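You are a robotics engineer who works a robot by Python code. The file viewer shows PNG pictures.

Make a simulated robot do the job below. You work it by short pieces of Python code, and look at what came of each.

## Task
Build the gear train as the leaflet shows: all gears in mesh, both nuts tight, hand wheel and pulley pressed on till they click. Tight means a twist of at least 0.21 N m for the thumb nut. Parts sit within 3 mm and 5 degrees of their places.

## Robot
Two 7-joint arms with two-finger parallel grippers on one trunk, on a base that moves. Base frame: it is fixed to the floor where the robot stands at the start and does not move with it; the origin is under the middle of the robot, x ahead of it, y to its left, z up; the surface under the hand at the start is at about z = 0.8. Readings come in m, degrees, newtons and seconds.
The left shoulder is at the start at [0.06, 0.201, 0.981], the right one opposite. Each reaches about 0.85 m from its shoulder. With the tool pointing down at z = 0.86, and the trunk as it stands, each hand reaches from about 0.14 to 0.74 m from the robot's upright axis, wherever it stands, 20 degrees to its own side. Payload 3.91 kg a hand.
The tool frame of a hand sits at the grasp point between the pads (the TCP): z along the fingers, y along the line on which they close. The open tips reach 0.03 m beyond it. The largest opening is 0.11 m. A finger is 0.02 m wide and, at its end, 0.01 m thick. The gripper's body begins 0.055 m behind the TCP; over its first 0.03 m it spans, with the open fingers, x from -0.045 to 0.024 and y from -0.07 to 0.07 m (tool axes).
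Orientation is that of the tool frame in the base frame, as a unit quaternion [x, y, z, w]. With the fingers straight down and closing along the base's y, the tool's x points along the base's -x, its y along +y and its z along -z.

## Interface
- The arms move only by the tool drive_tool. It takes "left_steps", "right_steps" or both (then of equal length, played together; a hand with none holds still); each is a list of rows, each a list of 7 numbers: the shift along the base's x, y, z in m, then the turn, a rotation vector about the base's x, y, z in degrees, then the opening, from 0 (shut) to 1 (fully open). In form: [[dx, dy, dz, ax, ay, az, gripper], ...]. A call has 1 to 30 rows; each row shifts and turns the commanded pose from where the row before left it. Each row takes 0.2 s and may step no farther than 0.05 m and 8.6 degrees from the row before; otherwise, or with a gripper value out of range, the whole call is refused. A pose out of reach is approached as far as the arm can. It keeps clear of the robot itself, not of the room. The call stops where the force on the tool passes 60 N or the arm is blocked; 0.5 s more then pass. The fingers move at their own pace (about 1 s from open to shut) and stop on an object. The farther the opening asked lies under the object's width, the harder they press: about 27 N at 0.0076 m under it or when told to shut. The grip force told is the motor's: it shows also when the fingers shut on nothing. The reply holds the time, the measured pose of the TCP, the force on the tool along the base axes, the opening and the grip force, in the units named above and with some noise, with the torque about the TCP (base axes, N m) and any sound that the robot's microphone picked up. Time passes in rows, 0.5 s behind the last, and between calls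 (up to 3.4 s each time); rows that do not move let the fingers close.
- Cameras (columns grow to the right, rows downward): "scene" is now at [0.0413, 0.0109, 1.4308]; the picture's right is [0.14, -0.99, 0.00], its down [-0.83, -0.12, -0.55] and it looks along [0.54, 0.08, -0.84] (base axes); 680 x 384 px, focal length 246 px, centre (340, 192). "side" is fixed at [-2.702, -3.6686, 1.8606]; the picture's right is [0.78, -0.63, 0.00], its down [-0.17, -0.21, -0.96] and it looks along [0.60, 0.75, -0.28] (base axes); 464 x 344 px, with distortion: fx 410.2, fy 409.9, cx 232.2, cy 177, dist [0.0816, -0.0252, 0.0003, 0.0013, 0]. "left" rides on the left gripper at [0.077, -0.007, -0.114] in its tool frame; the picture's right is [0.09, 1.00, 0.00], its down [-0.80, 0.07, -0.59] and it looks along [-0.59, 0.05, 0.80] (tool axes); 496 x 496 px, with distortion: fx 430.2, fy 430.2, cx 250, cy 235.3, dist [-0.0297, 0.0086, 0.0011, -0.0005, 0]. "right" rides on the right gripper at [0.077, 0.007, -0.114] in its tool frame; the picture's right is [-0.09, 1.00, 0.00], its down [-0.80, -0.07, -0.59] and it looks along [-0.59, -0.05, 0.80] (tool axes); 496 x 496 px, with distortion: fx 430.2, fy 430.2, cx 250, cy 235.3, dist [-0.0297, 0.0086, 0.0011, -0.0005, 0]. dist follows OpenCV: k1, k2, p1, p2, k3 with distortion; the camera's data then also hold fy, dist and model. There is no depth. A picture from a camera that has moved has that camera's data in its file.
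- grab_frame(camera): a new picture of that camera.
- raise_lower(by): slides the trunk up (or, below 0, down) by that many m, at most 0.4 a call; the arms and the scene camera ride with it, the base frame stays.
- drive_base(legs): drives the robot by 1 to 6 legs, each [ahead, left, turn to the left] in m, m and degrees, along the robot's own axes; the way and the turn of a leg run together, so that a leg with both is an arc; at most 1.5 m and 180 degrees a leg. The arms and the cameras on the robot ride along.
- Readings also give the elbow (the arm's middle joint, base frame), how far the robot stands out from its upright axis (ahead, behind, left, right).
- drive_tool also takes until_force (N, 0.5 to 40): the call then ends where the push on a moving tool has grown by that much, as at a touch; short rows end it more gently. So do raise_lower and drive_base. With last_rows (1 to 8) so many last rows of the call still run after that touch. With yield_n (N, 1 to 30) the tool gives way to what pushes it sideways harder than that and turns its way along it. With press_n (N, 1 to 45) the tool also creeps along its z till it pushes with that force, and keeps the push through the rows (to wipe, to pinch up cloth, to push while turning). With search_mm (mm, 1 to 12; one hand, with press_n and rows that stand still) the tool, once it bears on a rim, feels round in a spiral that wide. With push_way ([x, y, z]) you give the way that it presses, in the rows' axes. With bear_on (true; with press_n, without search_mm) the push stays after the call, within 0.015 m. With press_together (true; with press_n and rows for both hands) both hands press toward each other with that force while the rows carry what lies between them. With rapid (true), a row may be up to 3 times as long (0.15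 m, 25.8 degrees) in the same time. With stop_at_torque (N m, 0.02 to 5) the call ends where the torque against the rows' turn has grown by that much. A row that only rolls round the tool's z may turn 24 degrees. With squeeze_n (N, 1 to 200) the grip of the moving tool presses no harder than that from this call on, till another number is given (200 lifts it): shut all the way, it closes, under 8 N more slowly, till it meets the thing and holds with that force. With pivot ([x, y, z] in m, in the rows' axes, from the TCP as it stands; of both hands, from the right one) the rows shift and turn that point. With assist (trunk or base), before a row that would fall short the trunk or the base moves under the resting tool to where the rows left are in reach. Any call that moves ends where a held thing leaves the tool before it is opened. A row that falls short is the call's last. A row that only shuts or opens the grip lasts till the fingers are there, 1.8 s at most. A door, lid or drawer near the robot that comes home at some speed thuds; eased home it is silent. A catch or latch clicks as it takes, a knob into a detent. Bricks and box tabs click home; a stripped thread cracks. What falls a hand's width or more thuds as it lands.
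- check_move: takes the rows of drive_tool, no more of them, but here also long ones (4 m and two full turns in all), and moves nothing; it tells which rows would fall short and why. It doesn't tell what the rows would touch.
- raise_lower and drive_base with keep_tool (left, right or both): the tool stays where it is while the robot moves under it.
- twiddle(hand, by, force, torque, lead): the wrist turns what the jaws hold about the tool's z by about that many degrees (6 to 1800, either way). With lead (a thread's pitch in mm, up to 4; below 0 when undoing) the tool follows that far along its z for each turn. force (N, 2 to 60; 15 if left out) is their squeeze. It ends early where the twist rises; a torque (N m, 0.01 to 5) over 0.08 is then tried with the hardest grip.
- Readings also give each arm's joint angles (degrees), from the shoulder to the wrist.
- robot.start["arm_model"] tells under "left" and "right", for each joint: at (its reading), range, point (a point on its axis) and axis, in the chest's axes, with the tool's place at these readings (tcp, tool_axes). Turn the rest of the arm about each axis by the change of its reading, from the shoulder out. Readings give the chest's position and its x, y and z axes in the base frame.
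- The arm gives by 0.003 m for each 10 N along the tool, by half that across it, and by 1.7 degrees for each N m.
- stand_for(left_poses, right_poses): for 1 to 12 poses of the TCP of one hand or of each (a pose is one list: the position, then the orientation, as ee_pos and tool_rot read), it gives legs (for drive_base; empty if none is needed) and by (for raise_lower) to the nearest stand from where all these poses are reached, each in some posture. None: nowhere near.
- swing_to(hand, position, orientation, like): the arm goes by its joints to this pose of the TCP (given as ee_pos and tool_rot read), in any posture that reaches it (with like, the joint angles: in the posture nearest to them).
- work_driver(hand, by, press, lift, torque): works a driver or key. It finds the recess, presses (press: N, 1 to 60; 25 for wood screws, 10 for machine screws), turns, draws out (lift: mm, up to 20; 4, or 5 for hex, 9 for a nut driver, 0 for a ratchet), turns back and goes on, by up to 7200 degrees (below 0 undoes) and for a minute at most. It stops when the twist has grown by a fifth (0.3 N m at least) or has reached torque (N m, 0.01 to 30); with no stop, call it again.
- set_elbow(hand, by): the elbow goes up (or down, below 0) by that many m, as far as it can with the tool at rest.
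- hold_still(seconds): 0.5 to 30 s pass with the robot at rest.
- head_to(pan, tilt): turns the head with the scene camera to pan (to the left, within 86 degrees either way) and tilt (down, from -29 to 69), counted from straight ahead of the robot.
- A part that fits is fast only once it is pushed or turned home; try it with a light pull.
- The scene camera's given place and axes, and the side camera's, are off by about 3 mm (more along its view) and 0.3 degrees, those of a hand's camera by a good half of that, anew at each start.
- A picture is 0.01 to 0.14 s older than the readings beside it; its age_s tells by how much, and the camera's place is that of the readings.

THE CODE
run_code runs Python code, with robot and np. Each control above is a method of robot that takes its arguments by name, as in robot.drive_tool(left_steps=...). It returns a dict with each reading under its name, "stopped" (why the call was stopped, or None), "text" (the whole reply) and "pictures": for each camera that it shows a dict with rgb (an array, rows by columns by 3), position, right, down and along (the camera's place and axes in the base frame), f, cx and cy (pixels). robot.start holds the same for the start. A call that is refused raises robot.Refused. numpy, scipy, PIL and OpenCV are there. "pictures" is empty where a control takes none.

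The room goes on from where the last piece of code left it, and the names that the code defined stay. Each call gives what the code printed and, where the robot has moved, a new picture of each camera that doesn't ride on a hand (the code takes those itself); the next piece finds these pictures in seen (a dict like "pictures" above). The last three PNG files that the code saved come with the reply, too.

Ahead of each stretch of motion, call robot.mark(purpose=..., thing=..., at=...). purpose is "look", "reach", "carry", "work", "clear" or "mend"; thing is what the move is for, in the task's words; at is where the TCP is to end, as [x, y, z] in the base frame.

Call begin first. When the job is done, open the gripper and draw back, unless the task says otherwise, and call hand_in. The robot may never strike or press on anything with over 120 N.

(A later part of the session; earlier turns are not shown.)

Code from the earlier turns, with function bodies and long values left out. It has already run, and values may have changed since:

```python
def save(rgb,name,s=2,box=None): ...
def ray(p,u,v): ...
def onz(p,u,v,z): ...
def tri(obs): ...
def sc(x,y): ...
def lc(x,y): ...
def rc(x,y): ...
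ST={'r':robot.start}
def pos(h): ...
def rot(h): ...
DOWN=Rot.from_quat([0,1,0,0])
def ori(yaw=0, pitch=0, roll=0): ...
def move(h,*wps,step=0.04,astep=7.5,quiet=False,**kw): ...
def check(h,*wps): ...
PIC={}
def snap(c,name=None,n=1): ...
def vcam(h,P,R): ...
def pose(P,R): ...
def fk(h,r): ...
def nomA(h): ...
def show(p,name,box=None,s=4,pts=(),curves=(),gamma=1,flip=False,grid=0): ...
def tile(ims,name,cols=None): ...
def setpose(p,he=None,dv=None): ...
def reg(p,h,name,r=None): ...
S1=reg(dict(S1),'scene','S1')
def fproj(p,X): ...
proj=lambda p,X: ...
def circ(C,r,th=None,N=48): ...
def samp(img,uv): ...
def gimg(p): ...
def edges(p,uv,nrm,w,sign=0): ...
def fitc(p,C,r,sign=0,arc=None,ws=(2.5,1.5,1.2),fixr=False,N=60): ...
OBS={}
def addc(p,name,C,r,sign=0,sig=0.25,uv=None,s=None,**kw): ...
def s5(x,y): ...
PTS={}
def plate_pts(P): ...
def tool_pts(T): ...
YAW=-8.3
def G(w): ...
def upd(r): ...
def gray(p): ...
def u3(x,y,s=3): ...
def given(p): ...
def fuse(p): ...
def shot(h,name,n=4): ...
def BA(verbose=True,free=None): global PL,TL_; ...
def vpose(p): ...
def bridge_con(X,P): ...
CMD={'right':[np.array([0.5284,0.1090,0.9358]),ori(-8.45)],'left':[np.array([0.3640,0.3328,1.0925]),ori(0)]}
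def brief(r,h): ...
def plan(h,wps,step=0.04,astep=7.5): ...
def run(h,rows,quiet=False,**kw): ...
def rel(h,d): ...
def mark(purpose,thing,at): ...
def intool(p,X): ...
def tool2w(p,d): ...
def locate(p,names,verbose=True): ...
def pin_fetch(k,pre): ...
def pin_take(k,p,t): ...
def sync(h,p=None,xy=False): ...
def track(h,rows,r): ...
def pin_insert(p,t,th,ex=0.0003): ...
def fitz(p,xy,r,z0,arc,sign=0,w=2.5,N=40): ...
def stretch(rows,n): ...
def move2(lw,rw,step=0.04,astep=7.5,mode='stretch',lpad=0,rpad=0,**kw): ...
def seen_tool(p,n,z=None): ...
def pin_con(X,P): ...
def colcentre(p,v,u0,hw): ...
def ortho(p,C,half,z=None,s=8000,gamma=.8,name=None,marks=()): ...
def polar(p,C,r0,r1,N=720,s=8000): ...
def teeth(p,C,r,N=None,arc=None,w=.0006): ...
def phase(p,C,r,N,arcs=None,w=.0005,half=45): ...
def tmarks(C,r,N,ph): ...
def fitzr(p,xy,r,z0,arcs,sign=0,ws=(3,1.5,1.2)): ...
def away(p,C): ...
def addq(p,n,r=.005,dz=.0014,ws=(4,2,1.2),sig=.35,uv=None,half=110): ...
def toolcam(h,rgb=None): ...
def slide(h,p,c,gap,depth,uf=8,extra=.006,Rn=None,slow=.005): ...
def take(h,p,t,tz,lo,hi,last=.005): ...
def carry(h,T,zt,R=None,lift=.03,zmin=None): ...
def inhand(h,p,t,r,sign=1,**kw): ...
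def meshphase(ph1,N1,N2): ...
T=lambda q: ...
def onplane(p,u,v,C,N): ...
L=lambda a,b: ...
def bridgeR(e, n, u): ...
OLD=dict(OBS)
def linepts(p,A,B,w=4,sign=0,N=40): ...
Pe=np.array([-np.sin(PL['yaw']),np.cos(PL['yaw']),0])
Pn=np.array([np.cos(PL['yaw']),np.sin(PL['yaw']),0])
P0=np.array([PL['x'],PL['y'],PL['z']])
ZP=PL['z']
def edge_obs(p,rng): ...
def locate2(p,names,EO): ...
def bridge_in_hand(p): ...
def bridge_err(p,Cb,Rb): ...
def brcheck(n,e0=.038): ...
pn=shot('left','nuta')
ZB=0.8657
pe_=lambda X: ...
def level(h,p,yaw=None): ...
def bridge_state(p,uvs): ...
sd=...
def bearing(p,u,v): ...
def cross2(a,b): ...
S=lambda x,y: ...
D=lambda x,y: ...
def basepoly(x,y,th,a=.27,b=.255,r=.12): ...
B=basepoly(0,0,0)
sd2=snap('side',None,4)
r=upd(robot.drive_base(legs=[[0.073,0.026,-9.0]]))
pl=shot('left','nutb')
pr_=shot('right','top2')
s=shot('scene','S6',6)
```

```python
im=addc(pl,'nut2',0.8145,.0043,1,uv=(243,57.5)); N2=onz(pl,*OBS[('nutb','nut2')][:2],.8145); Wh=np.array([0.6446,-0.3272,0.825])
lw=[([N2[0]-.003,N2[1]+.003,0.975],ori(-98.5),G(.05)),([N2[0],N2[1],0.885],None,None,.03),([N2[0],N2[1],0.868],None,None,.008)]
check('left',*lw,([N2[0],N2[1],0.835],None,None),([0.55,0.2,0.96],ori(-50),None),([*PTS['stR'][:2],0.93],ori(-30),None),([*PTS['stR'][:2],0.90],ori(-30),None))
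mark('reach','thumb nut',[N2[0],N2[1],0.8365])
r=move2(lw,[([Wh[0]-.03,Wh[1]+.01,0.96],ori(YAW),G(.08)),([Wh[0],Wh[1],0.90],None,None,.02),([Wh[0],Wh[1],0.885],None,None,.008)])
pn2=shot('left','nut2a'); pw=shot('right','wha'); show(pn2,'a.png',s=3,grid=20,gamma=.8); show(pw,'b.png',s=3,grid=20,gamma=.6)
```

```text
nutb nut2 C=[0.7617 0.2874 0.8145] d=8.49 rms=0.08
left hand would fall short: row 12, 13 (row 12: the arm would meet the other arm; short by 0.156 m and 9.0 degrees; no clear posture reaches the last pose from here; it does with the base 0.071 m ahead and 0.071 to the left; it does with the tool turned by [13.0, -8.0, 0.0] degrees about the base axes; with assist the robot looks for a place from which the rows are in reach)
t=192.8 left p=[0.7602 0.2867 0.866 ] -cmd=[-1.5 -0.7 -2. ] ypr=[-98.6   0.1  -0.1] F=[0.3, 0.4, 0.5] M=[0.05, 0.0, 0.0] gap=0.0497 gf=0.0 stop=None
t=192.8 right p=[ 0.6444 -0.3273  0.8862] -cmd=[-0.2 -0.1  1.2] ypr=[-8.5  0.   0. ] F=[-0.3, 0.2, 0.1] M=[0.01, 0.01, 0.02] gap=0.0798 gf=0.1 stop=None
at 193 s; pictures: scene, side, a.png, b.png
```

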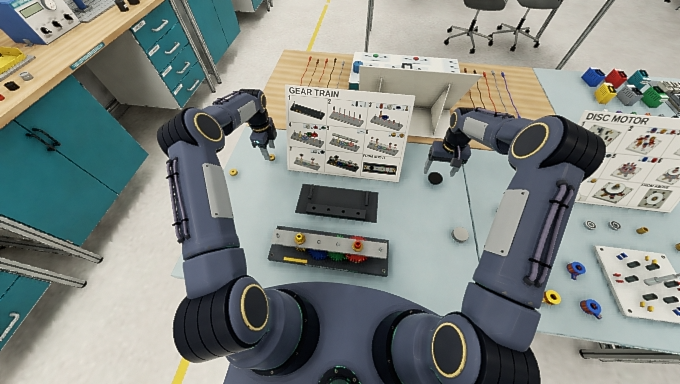

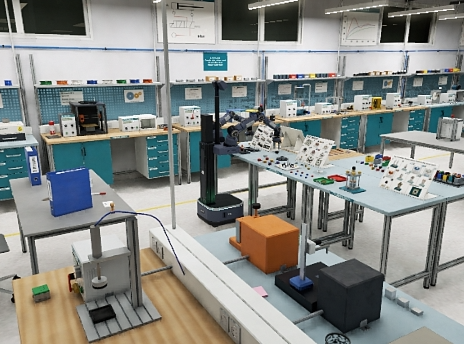

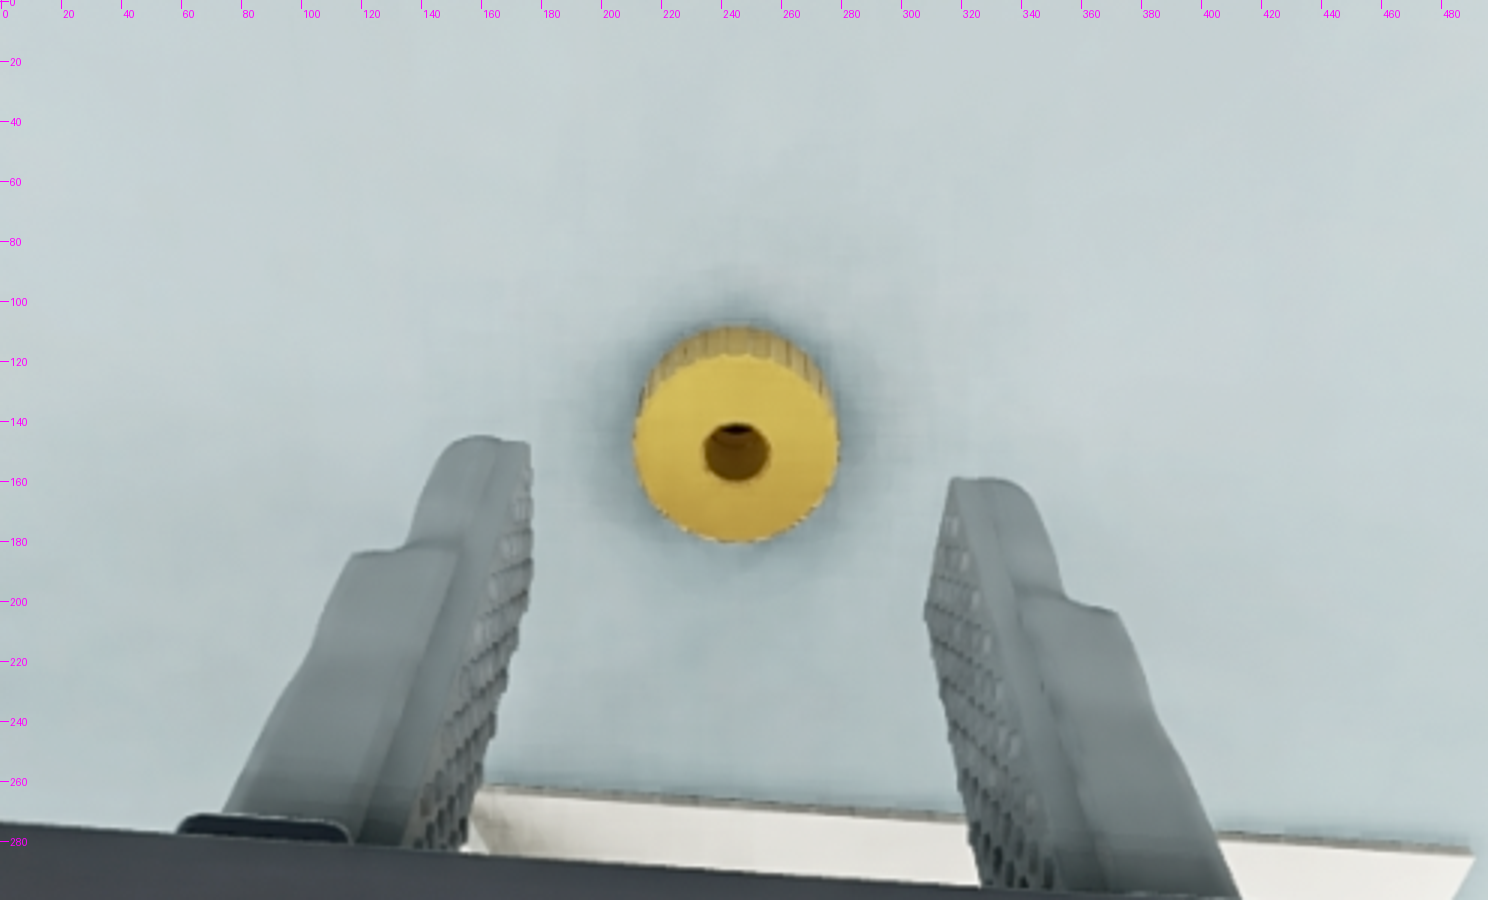

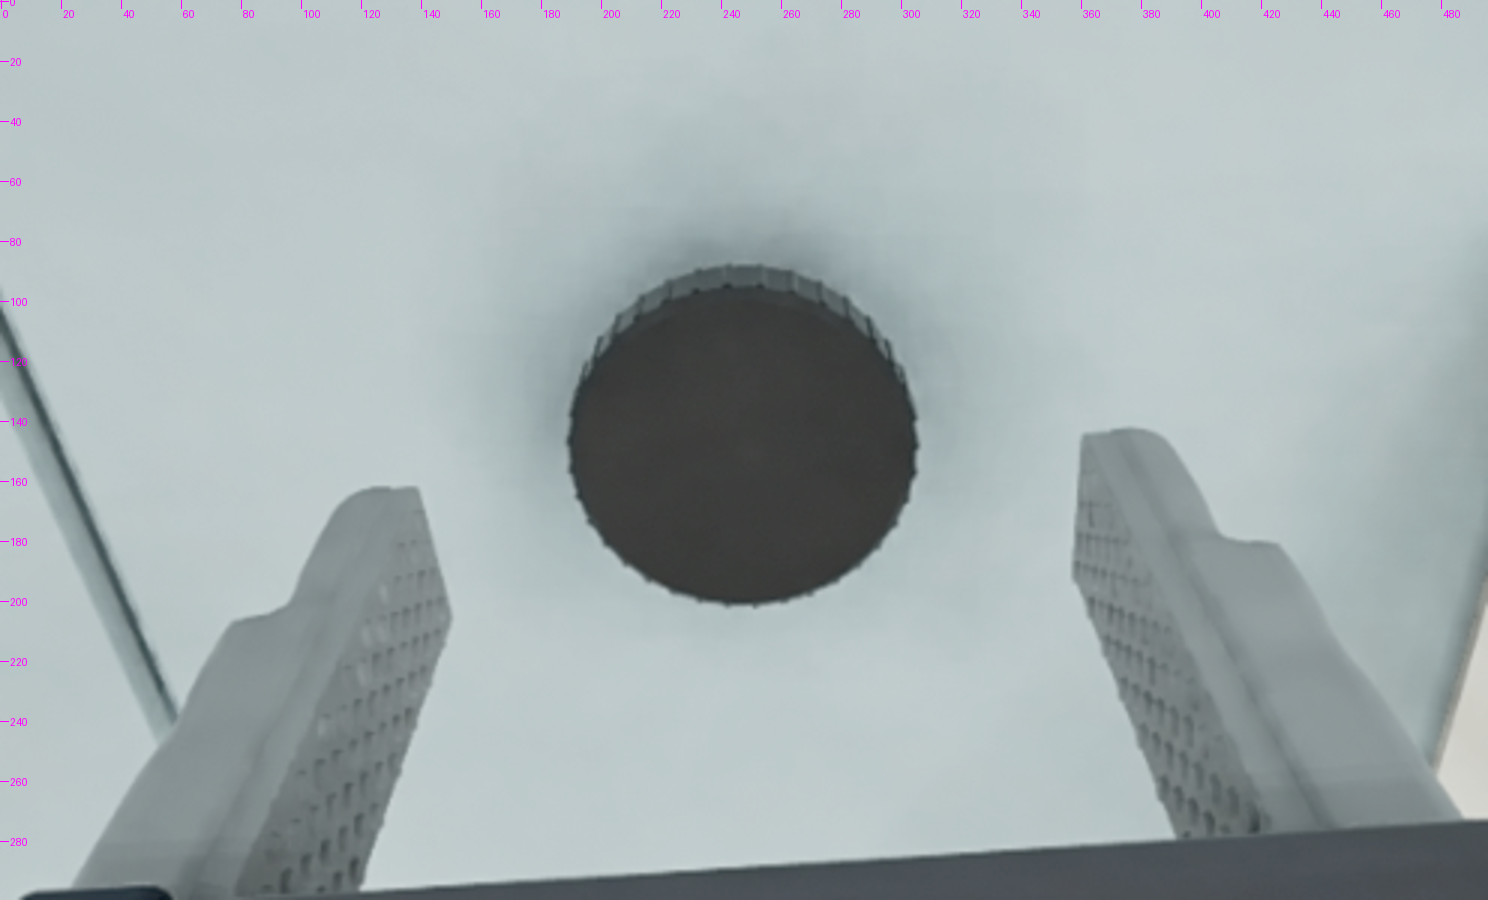

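```python
p=pn2; im=addc(p,'nut2',0.815,.0044,1,uv=u3(737,452)); X,res=tri([(p,*OBS[('nut2a','nut2')][:2]),(pl,*OBS[('nutb','nut2')][:2]),(S1,*OLD[('S1','nut2')][:2])]); print(X,res)
for z in (.814,.816,.818):
    Ci,ri,_,_=fitc(p,onz(p,*OBS[('nut2a','nut2')][:2],z),.0044,1); a=away(p,Ci); Co,ro,e,_=fitc(p,Ci,.014,0,arc=(a-100,a+100)); zb=fitz(p,Co[:2],ro,z-.011,(a+150,a+210),1)
    Cf,rf,_,_=fitc(pl,onz(pl,*OBS[('nutb','nut2')][:2],z),.014,0,arc=(-100,100)); print(z,Ci,round(ri,5),Co,round(ro,5),'far r',round(rf,5),'head bottom',round(zb,4),'bore bottom',fitz(p,Ci[:2],ri,z-.016,(a-25,a+25),1,w=2))
show(p,'a.png',(205,100,285,190),10,gamma=.8,grid=10); show(pn,'b.png',(280,145,340,205),12,gamma=.8,grid=10)
check('left',([N2[0],N2[1],0.835],None,None),([N2[0],N2[1],0.90],None,None),([0.55,0.2,0.96],ori(-60),None),([*PTS['stR'][:2],0.93],ori(-30),None),([*PTS['stR'][:2],0.90],ori(-30),None),(None,ori(-85),None),(None,ori(-140),None),(None,ori(-190),None))
print(ST['r']['left_joint angles'])
```

```text
nut2a nut2 C=[0.7596 0.2864 0.815 ] d=8.79 rms=0.19
[0.7604 0.2872 0.8167] [0.8, 0.8, 0.4]
0.814 [0.7595 0.286  0.814 ] 0.00442 [0.7595 0.2861 0.814 ] 0.01425 far r 0.01405 head bottom 0.8032 bore bottom 0.7980182762614096
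0.816 [0.7596 0.2869 0.816 ] 0.00437 [0.7596 0.287  0.816 ] 0.01408 far r 0.01398 head bottom 0.8053 bore bottom 0.8002102137974034
0.818 [0.7597 0.2878 0.818 ] 0.00431 [0.7597 0.2879 0.818 ] 0.01391 far r 0.01391 head bottom 0.8074 bore bottom 0.8024021508984774
every row is in reach
[19.7, 65.3, 10.1, 46.4, -31.4, 66.0, -93.5]
at 193 s; pictures: scene, side, a.png, b.png
```

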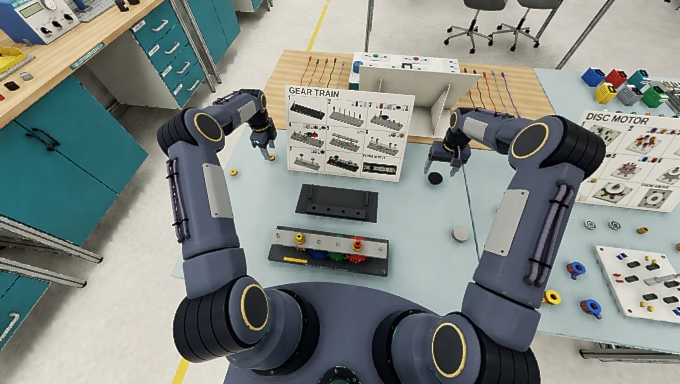

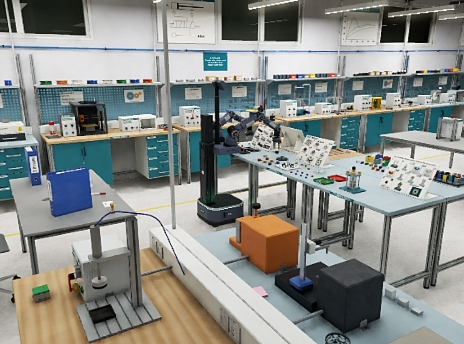

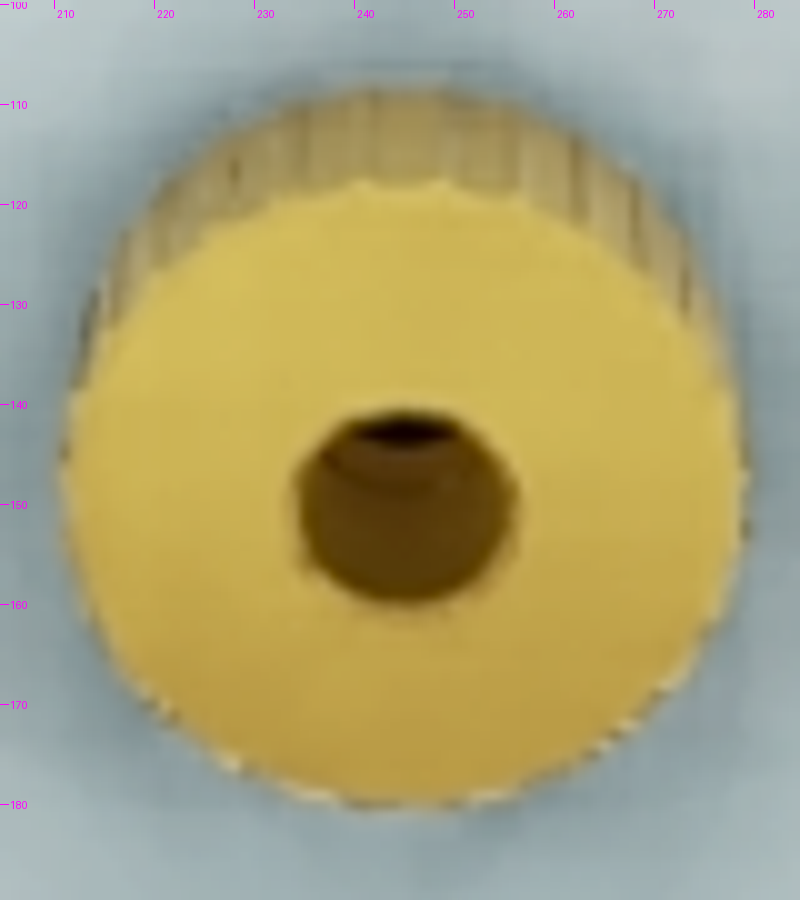

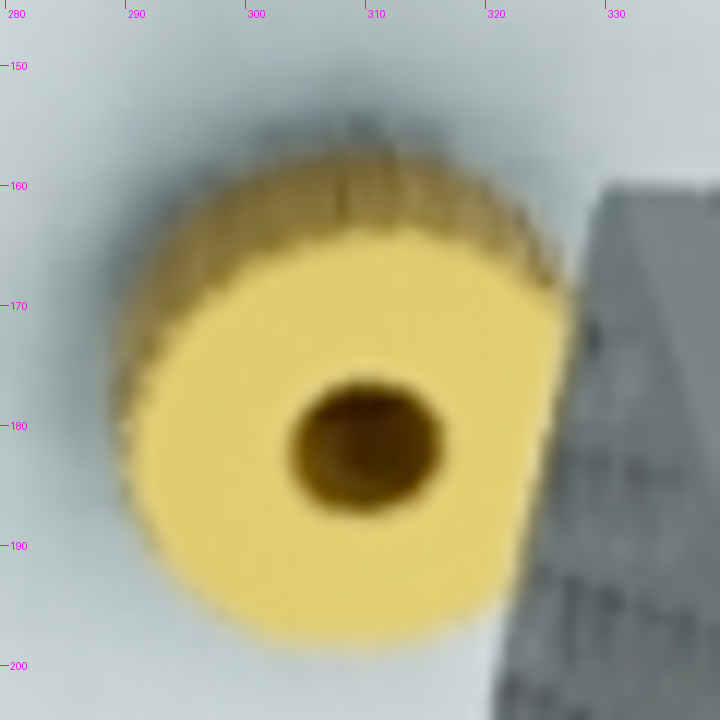

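```python
h='left'
def nut_tool(p,z0,uv=None,verbose=True):
    """nut's top centre in the tool frame, depth from its known 28 mm width"""
    q=toolcam(p['hand'],p['rgb']); C=np.array([0,0,z0]) if uv is None else onz(q,*uv,z0)
    Ci,ri,e,_=fitc(q,C,.00437,1,ws=(6,3,1.5,1.2)); Co,ro,e2,E=fitc(q,Ci,.014,0,arc=(80,280),ws=(3,1.5,1.2))
    o=q['position']; T=o+(Co-o)*(.014/ro)
    if verbose: print('nut',Ci,round(ri,5),Co,round(ro,5),round(e2,2),'->',T)
    return T,Ci,show(q,None,(190,100,305,240),5,[proj(q,Ci)],[E])
T,Ci,im=nut_tool(p,0.050,u3(737,452))
d=tool2w(p,T-[0,0,0.019]); Rn=level(h,p)
move(h,(rel(h,[d[0],d[1],-.012]),Rn,None),(rel(h,d+[0,0,.005]),None,None,.018),(rel(h,d),None,None))
p=shot(h,'nut2b'); T,Ci,im=nut_tool(p,0.019); im.save('a.png'); print(vpose(p)[0])
```

```text
nut [ 0.0008 -0.0002  0.05  ] 0.00435 [ 0.0009 -0.0002  0.05  ] 0.01401 0.22 -> [ 0.001  -0.0002  0.0499]
t=193.8 left p=[0.7604 0.2877 0.8362] -cmd=[-1.2 -0.7 -0.9] ypr=[-98.6   0.1  -0.1] F=[-0.8, 0.9, 0.1] M=[0.02, 0.01, -0.03] gap=0.0497 gf=0.1 stop=None
nut [ 0.0003 -0.0006  0.019 ] 0.00431 [ 0.0002 -0.0006  0.019 ] 0.01377 0.28 -> [-0.0011 -0.0005  0.0212]
[0.7607 0.2873 0.8371]
at 194 s; pictures: scene, side, a.png
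```

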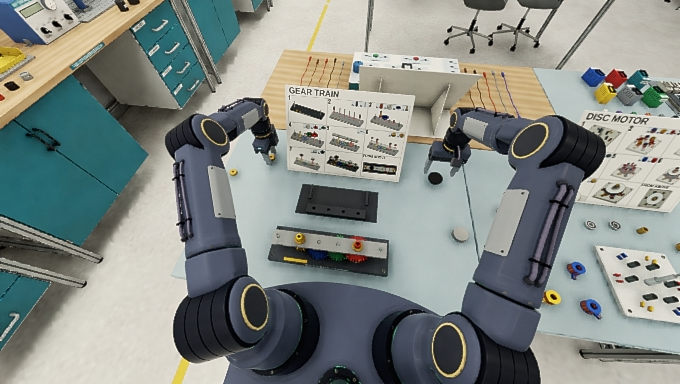

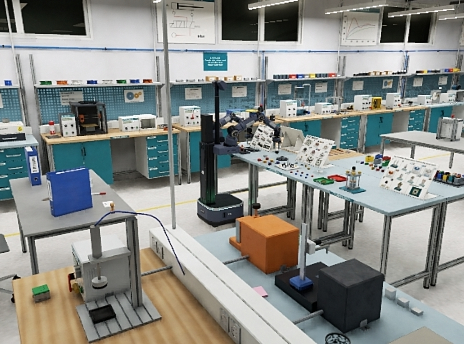

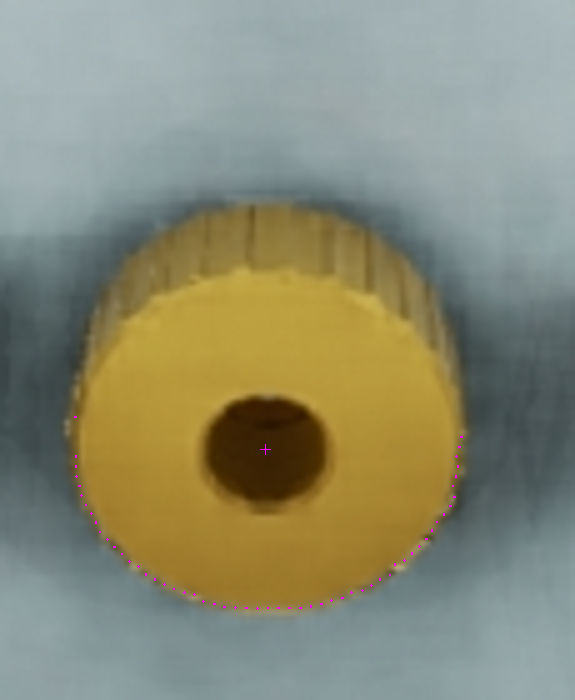

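```python
d=tool2w(p,[-0.0009,-0.0004,0.0012])
r=move(h,(rel(h,d),None,None),(None,None,0)); assert .025<r[h+'_finger_gap']<.030
CMD[h][0]+=[-0.0008,-0.0005,0]
Q=PTS['stR']; zh=0.885+0.007+0.016+0.020; c=CMD[h][0]
mark('carry','thumb nut',[Q[0],Q[1],0.917])
move(h,(rel(h,[0,0,.012]),None,None),([c[0]-.01,c[1]+.004,0.885],None,None,.025),([c[0]-.10,c[1]-.005,0.935],ori(-92),None),([0.56,0.19,0.955],ori(-68),None),([Q[0]+.025,Q[1]+.03,0.955],ori(YAW),None),([Q[0],Q[1],zh+.012],None,None),([Q[0],Q[1],zh],None,None,.006))
p=shot(h,'nut2c'); show(p,'b.png',s=3,grid=20,gamma=.8,pts=fproj(p,np.array([PTS[k] for k in ('rtop','stR','sFR','sNR','k2','k3','k4')])))
print(ST['r']['left_joint angles'],[l for l in ST['r']['text'].split('\n') if 'allow' in l])
```

```text
t=195.0 left p=[0.7611 0.2871 0.8353] -cmd=[ 0.  -0.5 -0.6] ypr=[-98.6  -0.   -0.2] F=[-0.2, 0.0, 1.0] M=[0.01, -0.01, 0.0] gap=0.0268 gf=27.4 stop=None
t=200.5 left p=[ 0.3624 -0.0951  0.9285] -cmd=[ 1.4 -0.3  0.5] ypr=[-8.3 -0.1  0.2] F=[-0.4, -0.3, -0.9] M=[-0.01, 0.02, 0.06] gap=0.0268 gf=27.1 stop=None
[-51.5, 47.3, -4.0, 112.2, -17.6, 37.0, 64.4] ["left joints allow a turn about the tool's z of: [280.0, -170.0]"]
at 200 s; pictures: scene, side, b.png
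```

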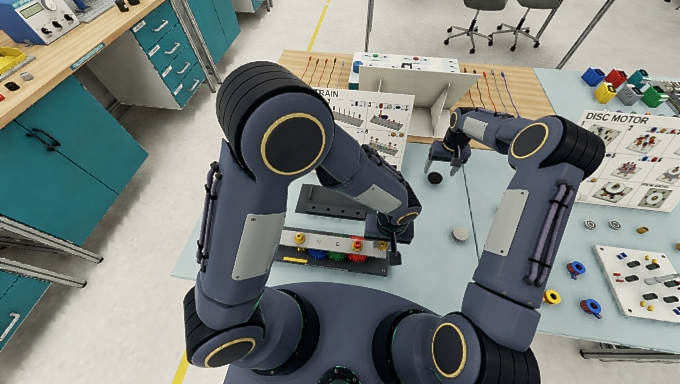

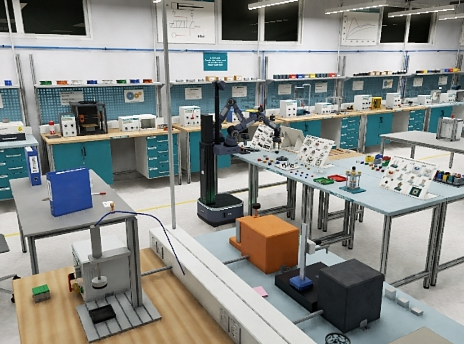

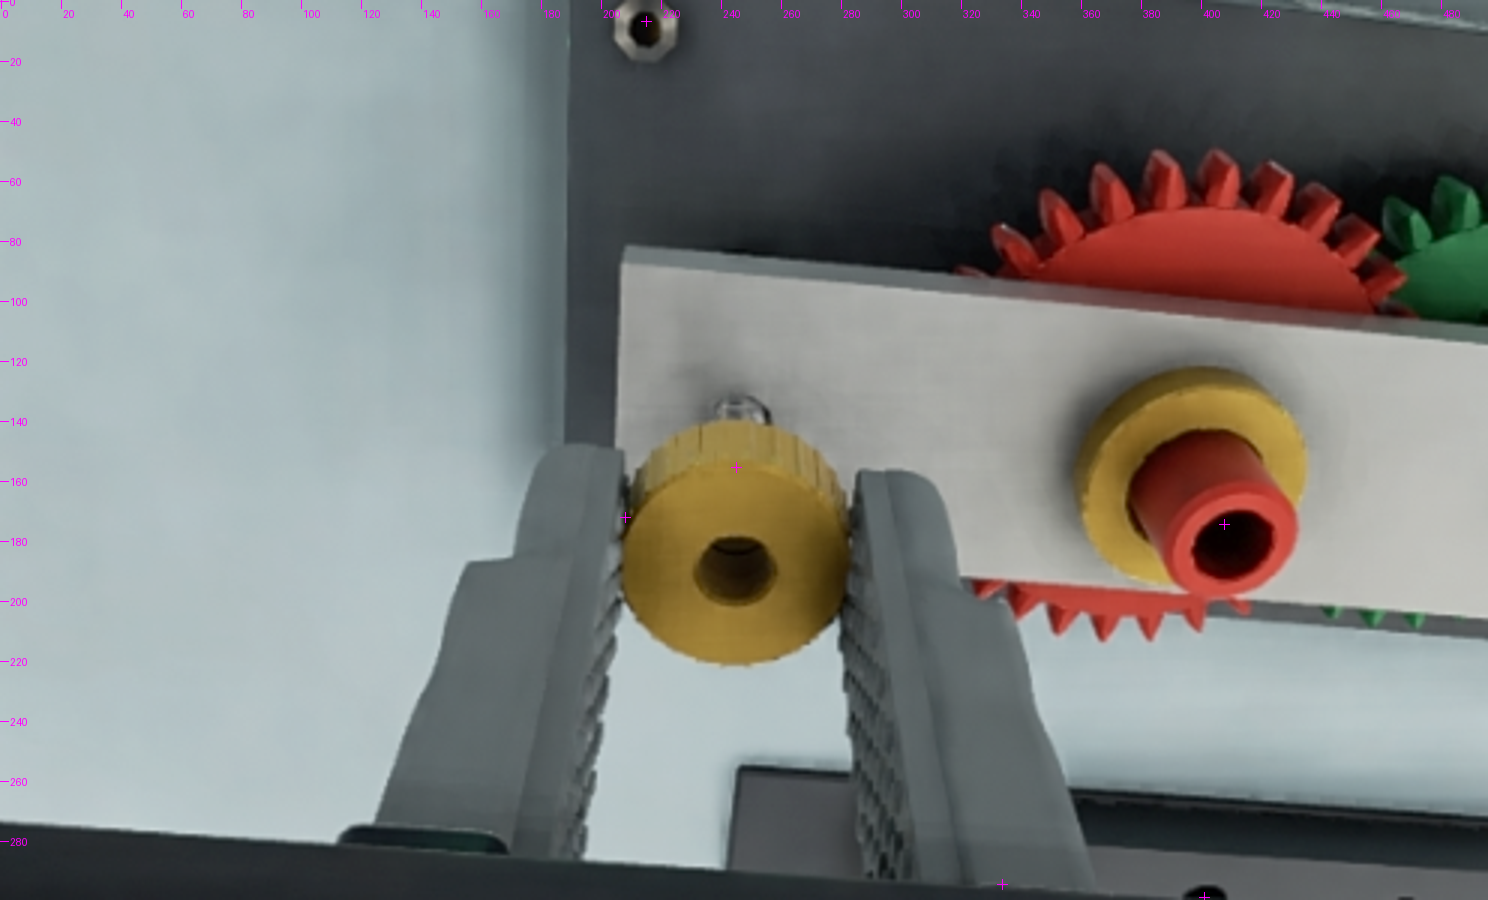

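```python
import inspect
p=PIC['nut2c']; show(p,'a.png',(0,0,496,400),3)
print(p.keys())
```

```text
dict_keys(['position', 'right', 'down', 'along', 'f', 'cx', 'cy', 'fy', 'dist', 'model', 'age_s', 'rgb', 'hand', 'name', 'P0', 'A0', 'tp', 'tR', 'gap', 'ee', 'eR', 'dv', 'cmd'])
at 200 s; pictures: a.png
```

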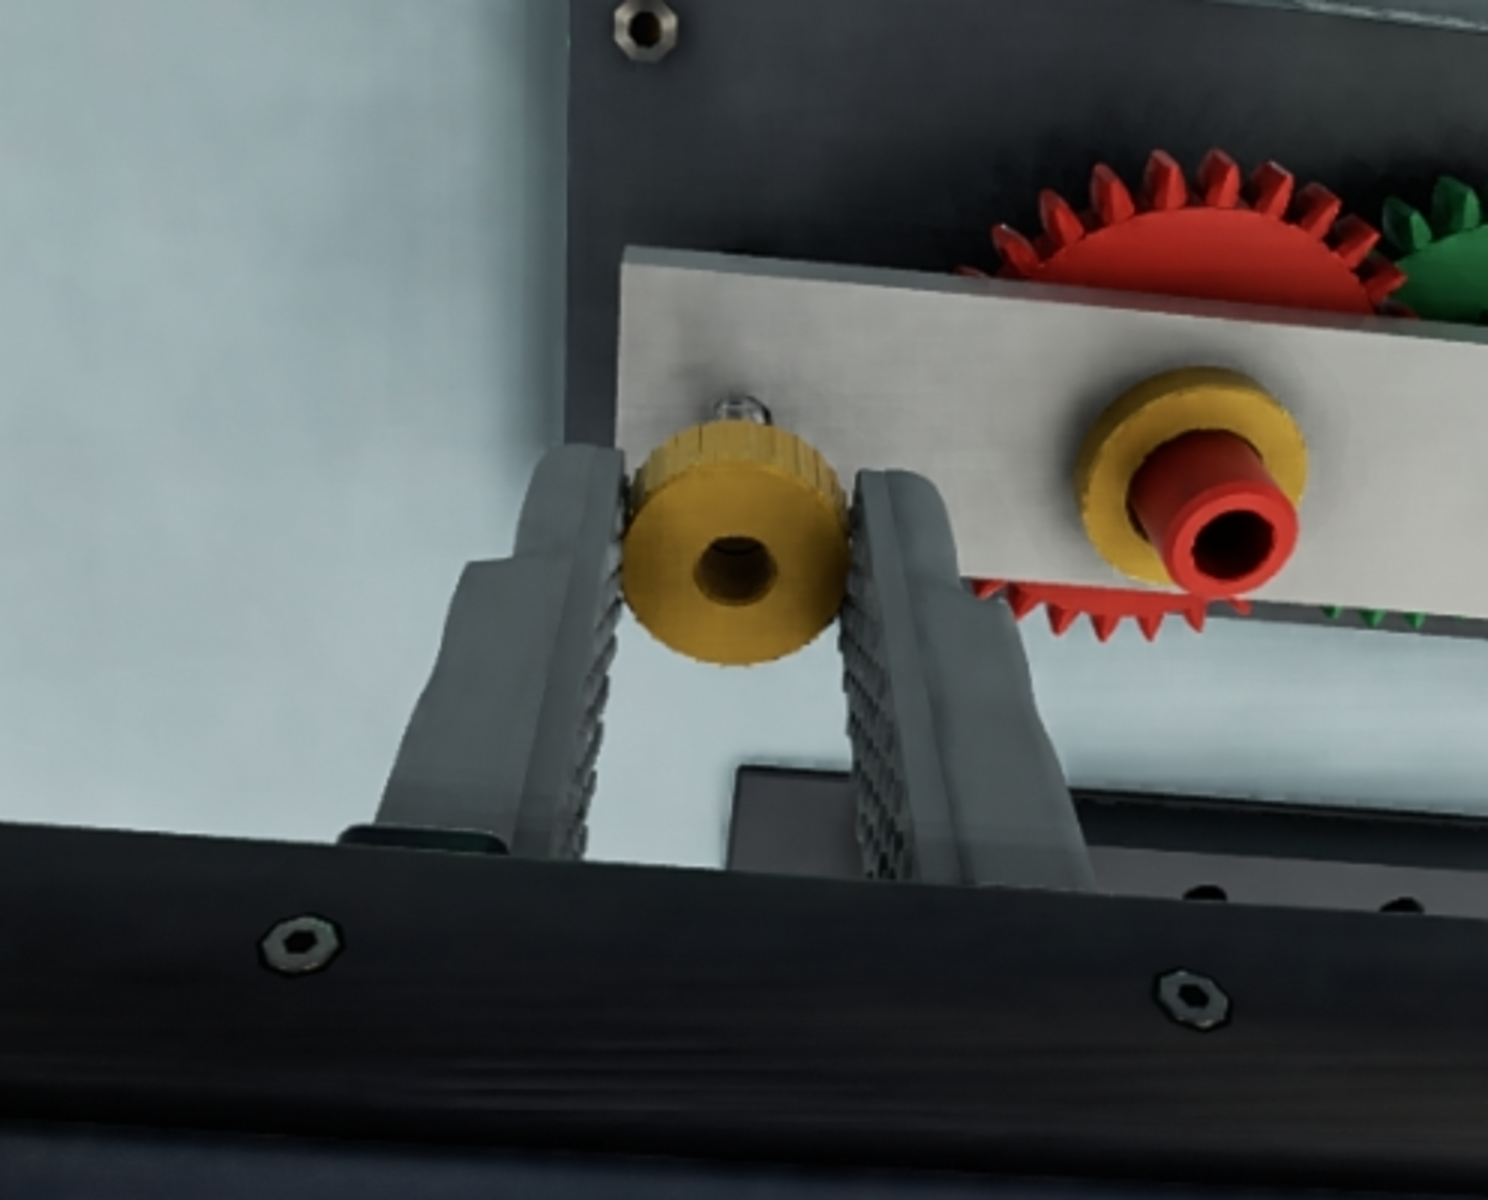

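```python
p=PIC['nut2c']; h='left'
print({k:PTS[k].round(4) for k in ['sNR','sFR','stR','stR0','stL','stL0','rtop','ytop','k1','k2','k3','k4']})
im1=addc(p,'sNR',PTS['sNR'],.0023,1,uv=u3(645,28))
T,Ci,im2=nut_tool(p,0.020,u3(736,570))
im2.save('b.png')
cur=[fproj(p,np.array([P0+s*.0548*Pn+e*Pe for e in np.linspace(-.2,.0,80)])) for s in (1,-1)]
cur+= [fproj(p,circ(PTS[k],.0055)) for k in ['k1','k2','k3','k4']]
cur+= [fproj(p,circ([*PTS['stR'][:2],ZB],.004)),fproj(p,circ(PTS['rtop'],.005))]
show(p,'a.png',(0,0,496,400),3,curves=cur,gamma=.7)
show(p,'c.png',(215,115,280,160),16,gamma=.8,grid=5)
```

```text
{'sNR': array([ 0.3158, -0.1061,  0.8218]), 'sFR': array([ 0.401 , -0.1188,  0.8218]), 'stR': array([ 0.361 , -0.0948,  0.885 ]), 'stR0': array([ 0.361 , -0.0948,  0.8192]), 'stL': array([0.4053, 0.2022, 0.885 ]), 'stL0': array([0.4053, 0.2022, 0.8192]), 'rtop': array([ 0.3707, -0.0298,  0.8894]), 'ytop': array([0.3956, 0.1372, 0.8896]), 'k1': array([0.5274, 0.1083, 0.8197]), 'k2': array([0.5202, 0.059 , 0.8196]), 'k3': array([0.5127, 0.0094, 0.8196]), 'k4': array([ 0.5054, -0.04  ,  0.8196])}
nut2c sNR C=[ 0.317  -0.1065  0.8218] d=4.80 rms=0.11
nut [-0.0005  0.0002  0.02  ] 0.00485 [-0.0001 -0.      0.02  ] 0.01392 0.23 -> [-0.0005  0.      0.0208]
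at 200 s; pictures: b.png, a.png, c.png
```

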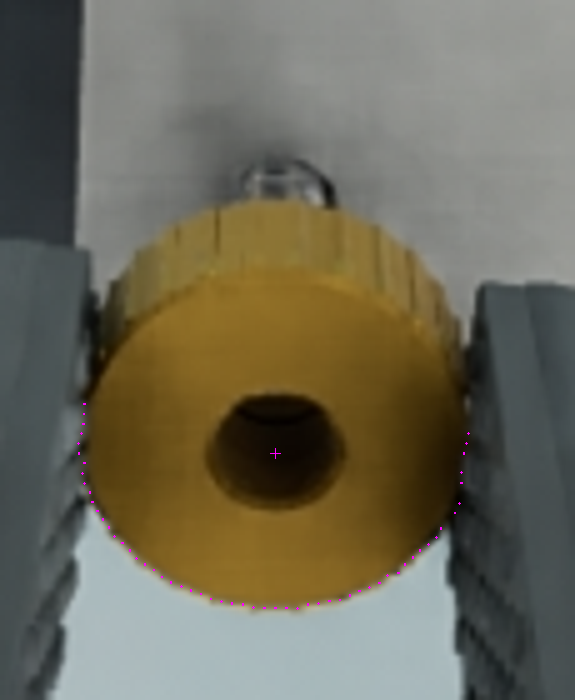

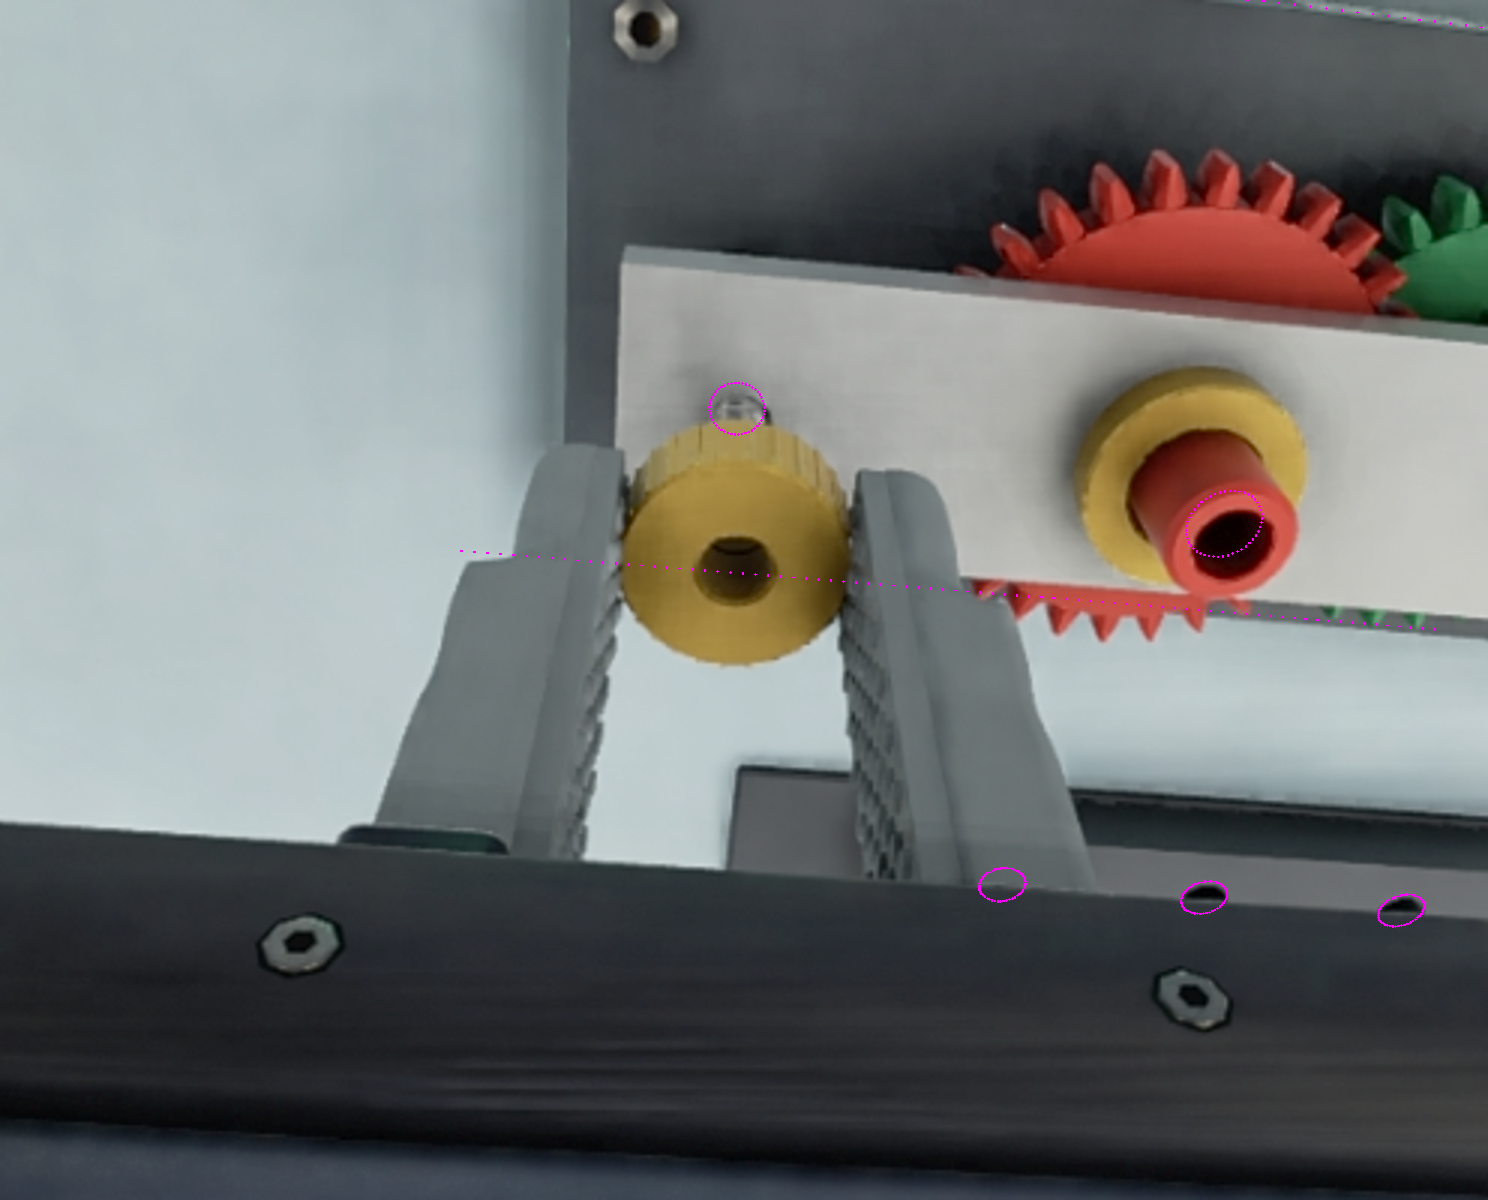

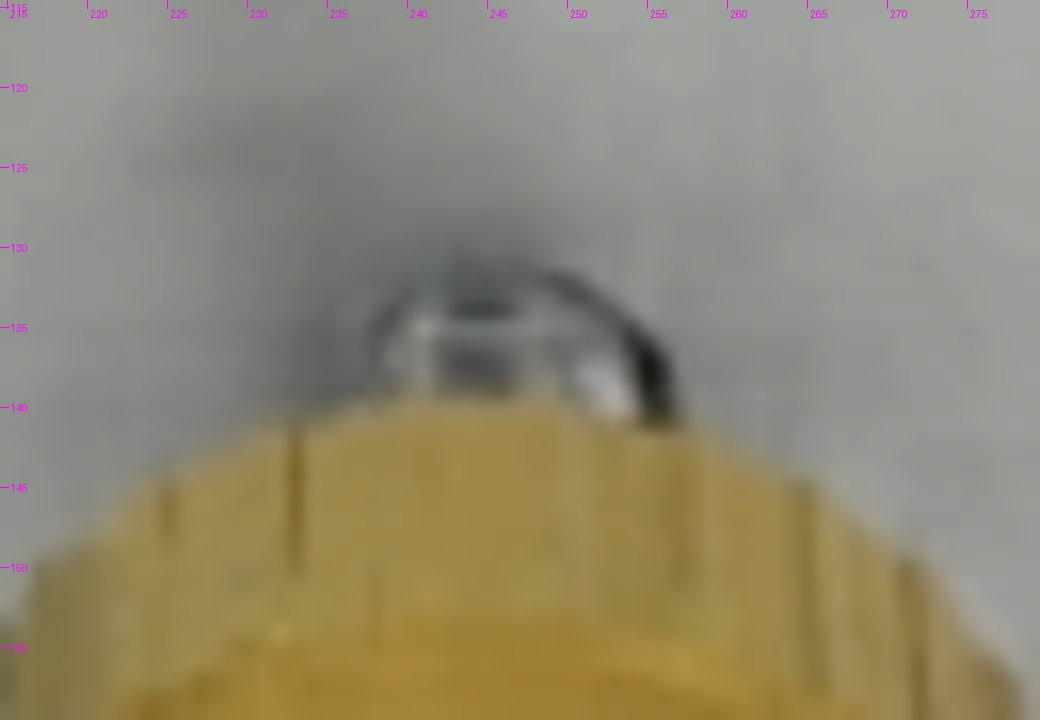

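```python
ims=[im1]
EO=edge_obs(p,[(1,(-.062,-.047)),(1,(-.036,-.029)),(-1,(-.05,-.02))])
for s,E in EO: print(s,len(E),np.round(E[[0,-1]]*3),np.mean([pe_(onz(p,*u,ZP))[0] for u in E]).round(2))
for k in ['k2','k3']:
    a=away(p,PTS[k]); ims.append(addc(p,k,PTS[k],.0055,1,arc=(a+110,a+250),fixr=True,sig=.5))
ims.append(addc(p,'rtop',PTS['rtop'],.0052,1,uv=u3(1233,545)))
tile(ims,'b.png')
locate2(p,['sNR','k2','k3'],EO)
print('rtop seen',pe_(onz(p,*OBS[('nut2c','rtop')][:2],.8894)),pe_(PTS['rtop']))
print('stud',intool(p,PTS['stR']),vpose(p)[0],(vpose(p)[1]*DOWN.inv()).as_euler('ZYX',degrees=True))
cur=[fproj(p,circ([*PTS['stR'][:2],ZB],.004))]+[E for s,E in EO]
show(p,'c.png',(215,115,280,160),16,gamma=.8,grid=5,curves=cur)
show(p,'a.png',(0,0,496,400),3,curves=cur,gamma=.7)
```

```text
1 35 [[1145.  590.]
 [1214.  616.]] 53.72
1 40 [[1268.  600.]
 [1300.  602.]] 51.28
-1 16 [[1407.   20.]
 [1477.   29.]] -54.44
nut2c k2 C=[0.5216 0.0586 0.8196] d=11.00 rms=0.15
nut2c k3 C=[0.5143 0.0092 0.8196] d=11.00 rms=0.09
nut2c rtop C=[ 0.3739 -0.0282  0.8894] d=10.68 rms=0.16
loc nut2c dv [-1.7  0.3  7.4] [ 0.02  0.18 -0.6 ] res [[0.2, 0.0], [-1.1, -7.6], [-0.5, -7.3]] true-cmd [-0.2 -0.   7.9] cost 431.4
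rtop seen [  5.59 -78.86] [ -0.04 -84.49]
stud [-0.0003 -0.0002  0.051 ] [ 0.3609 -0.0948  0.9359] [-8.7942  0.1523  0.2512]
at 200 s; pictures: b.png, c.png, a.png
```

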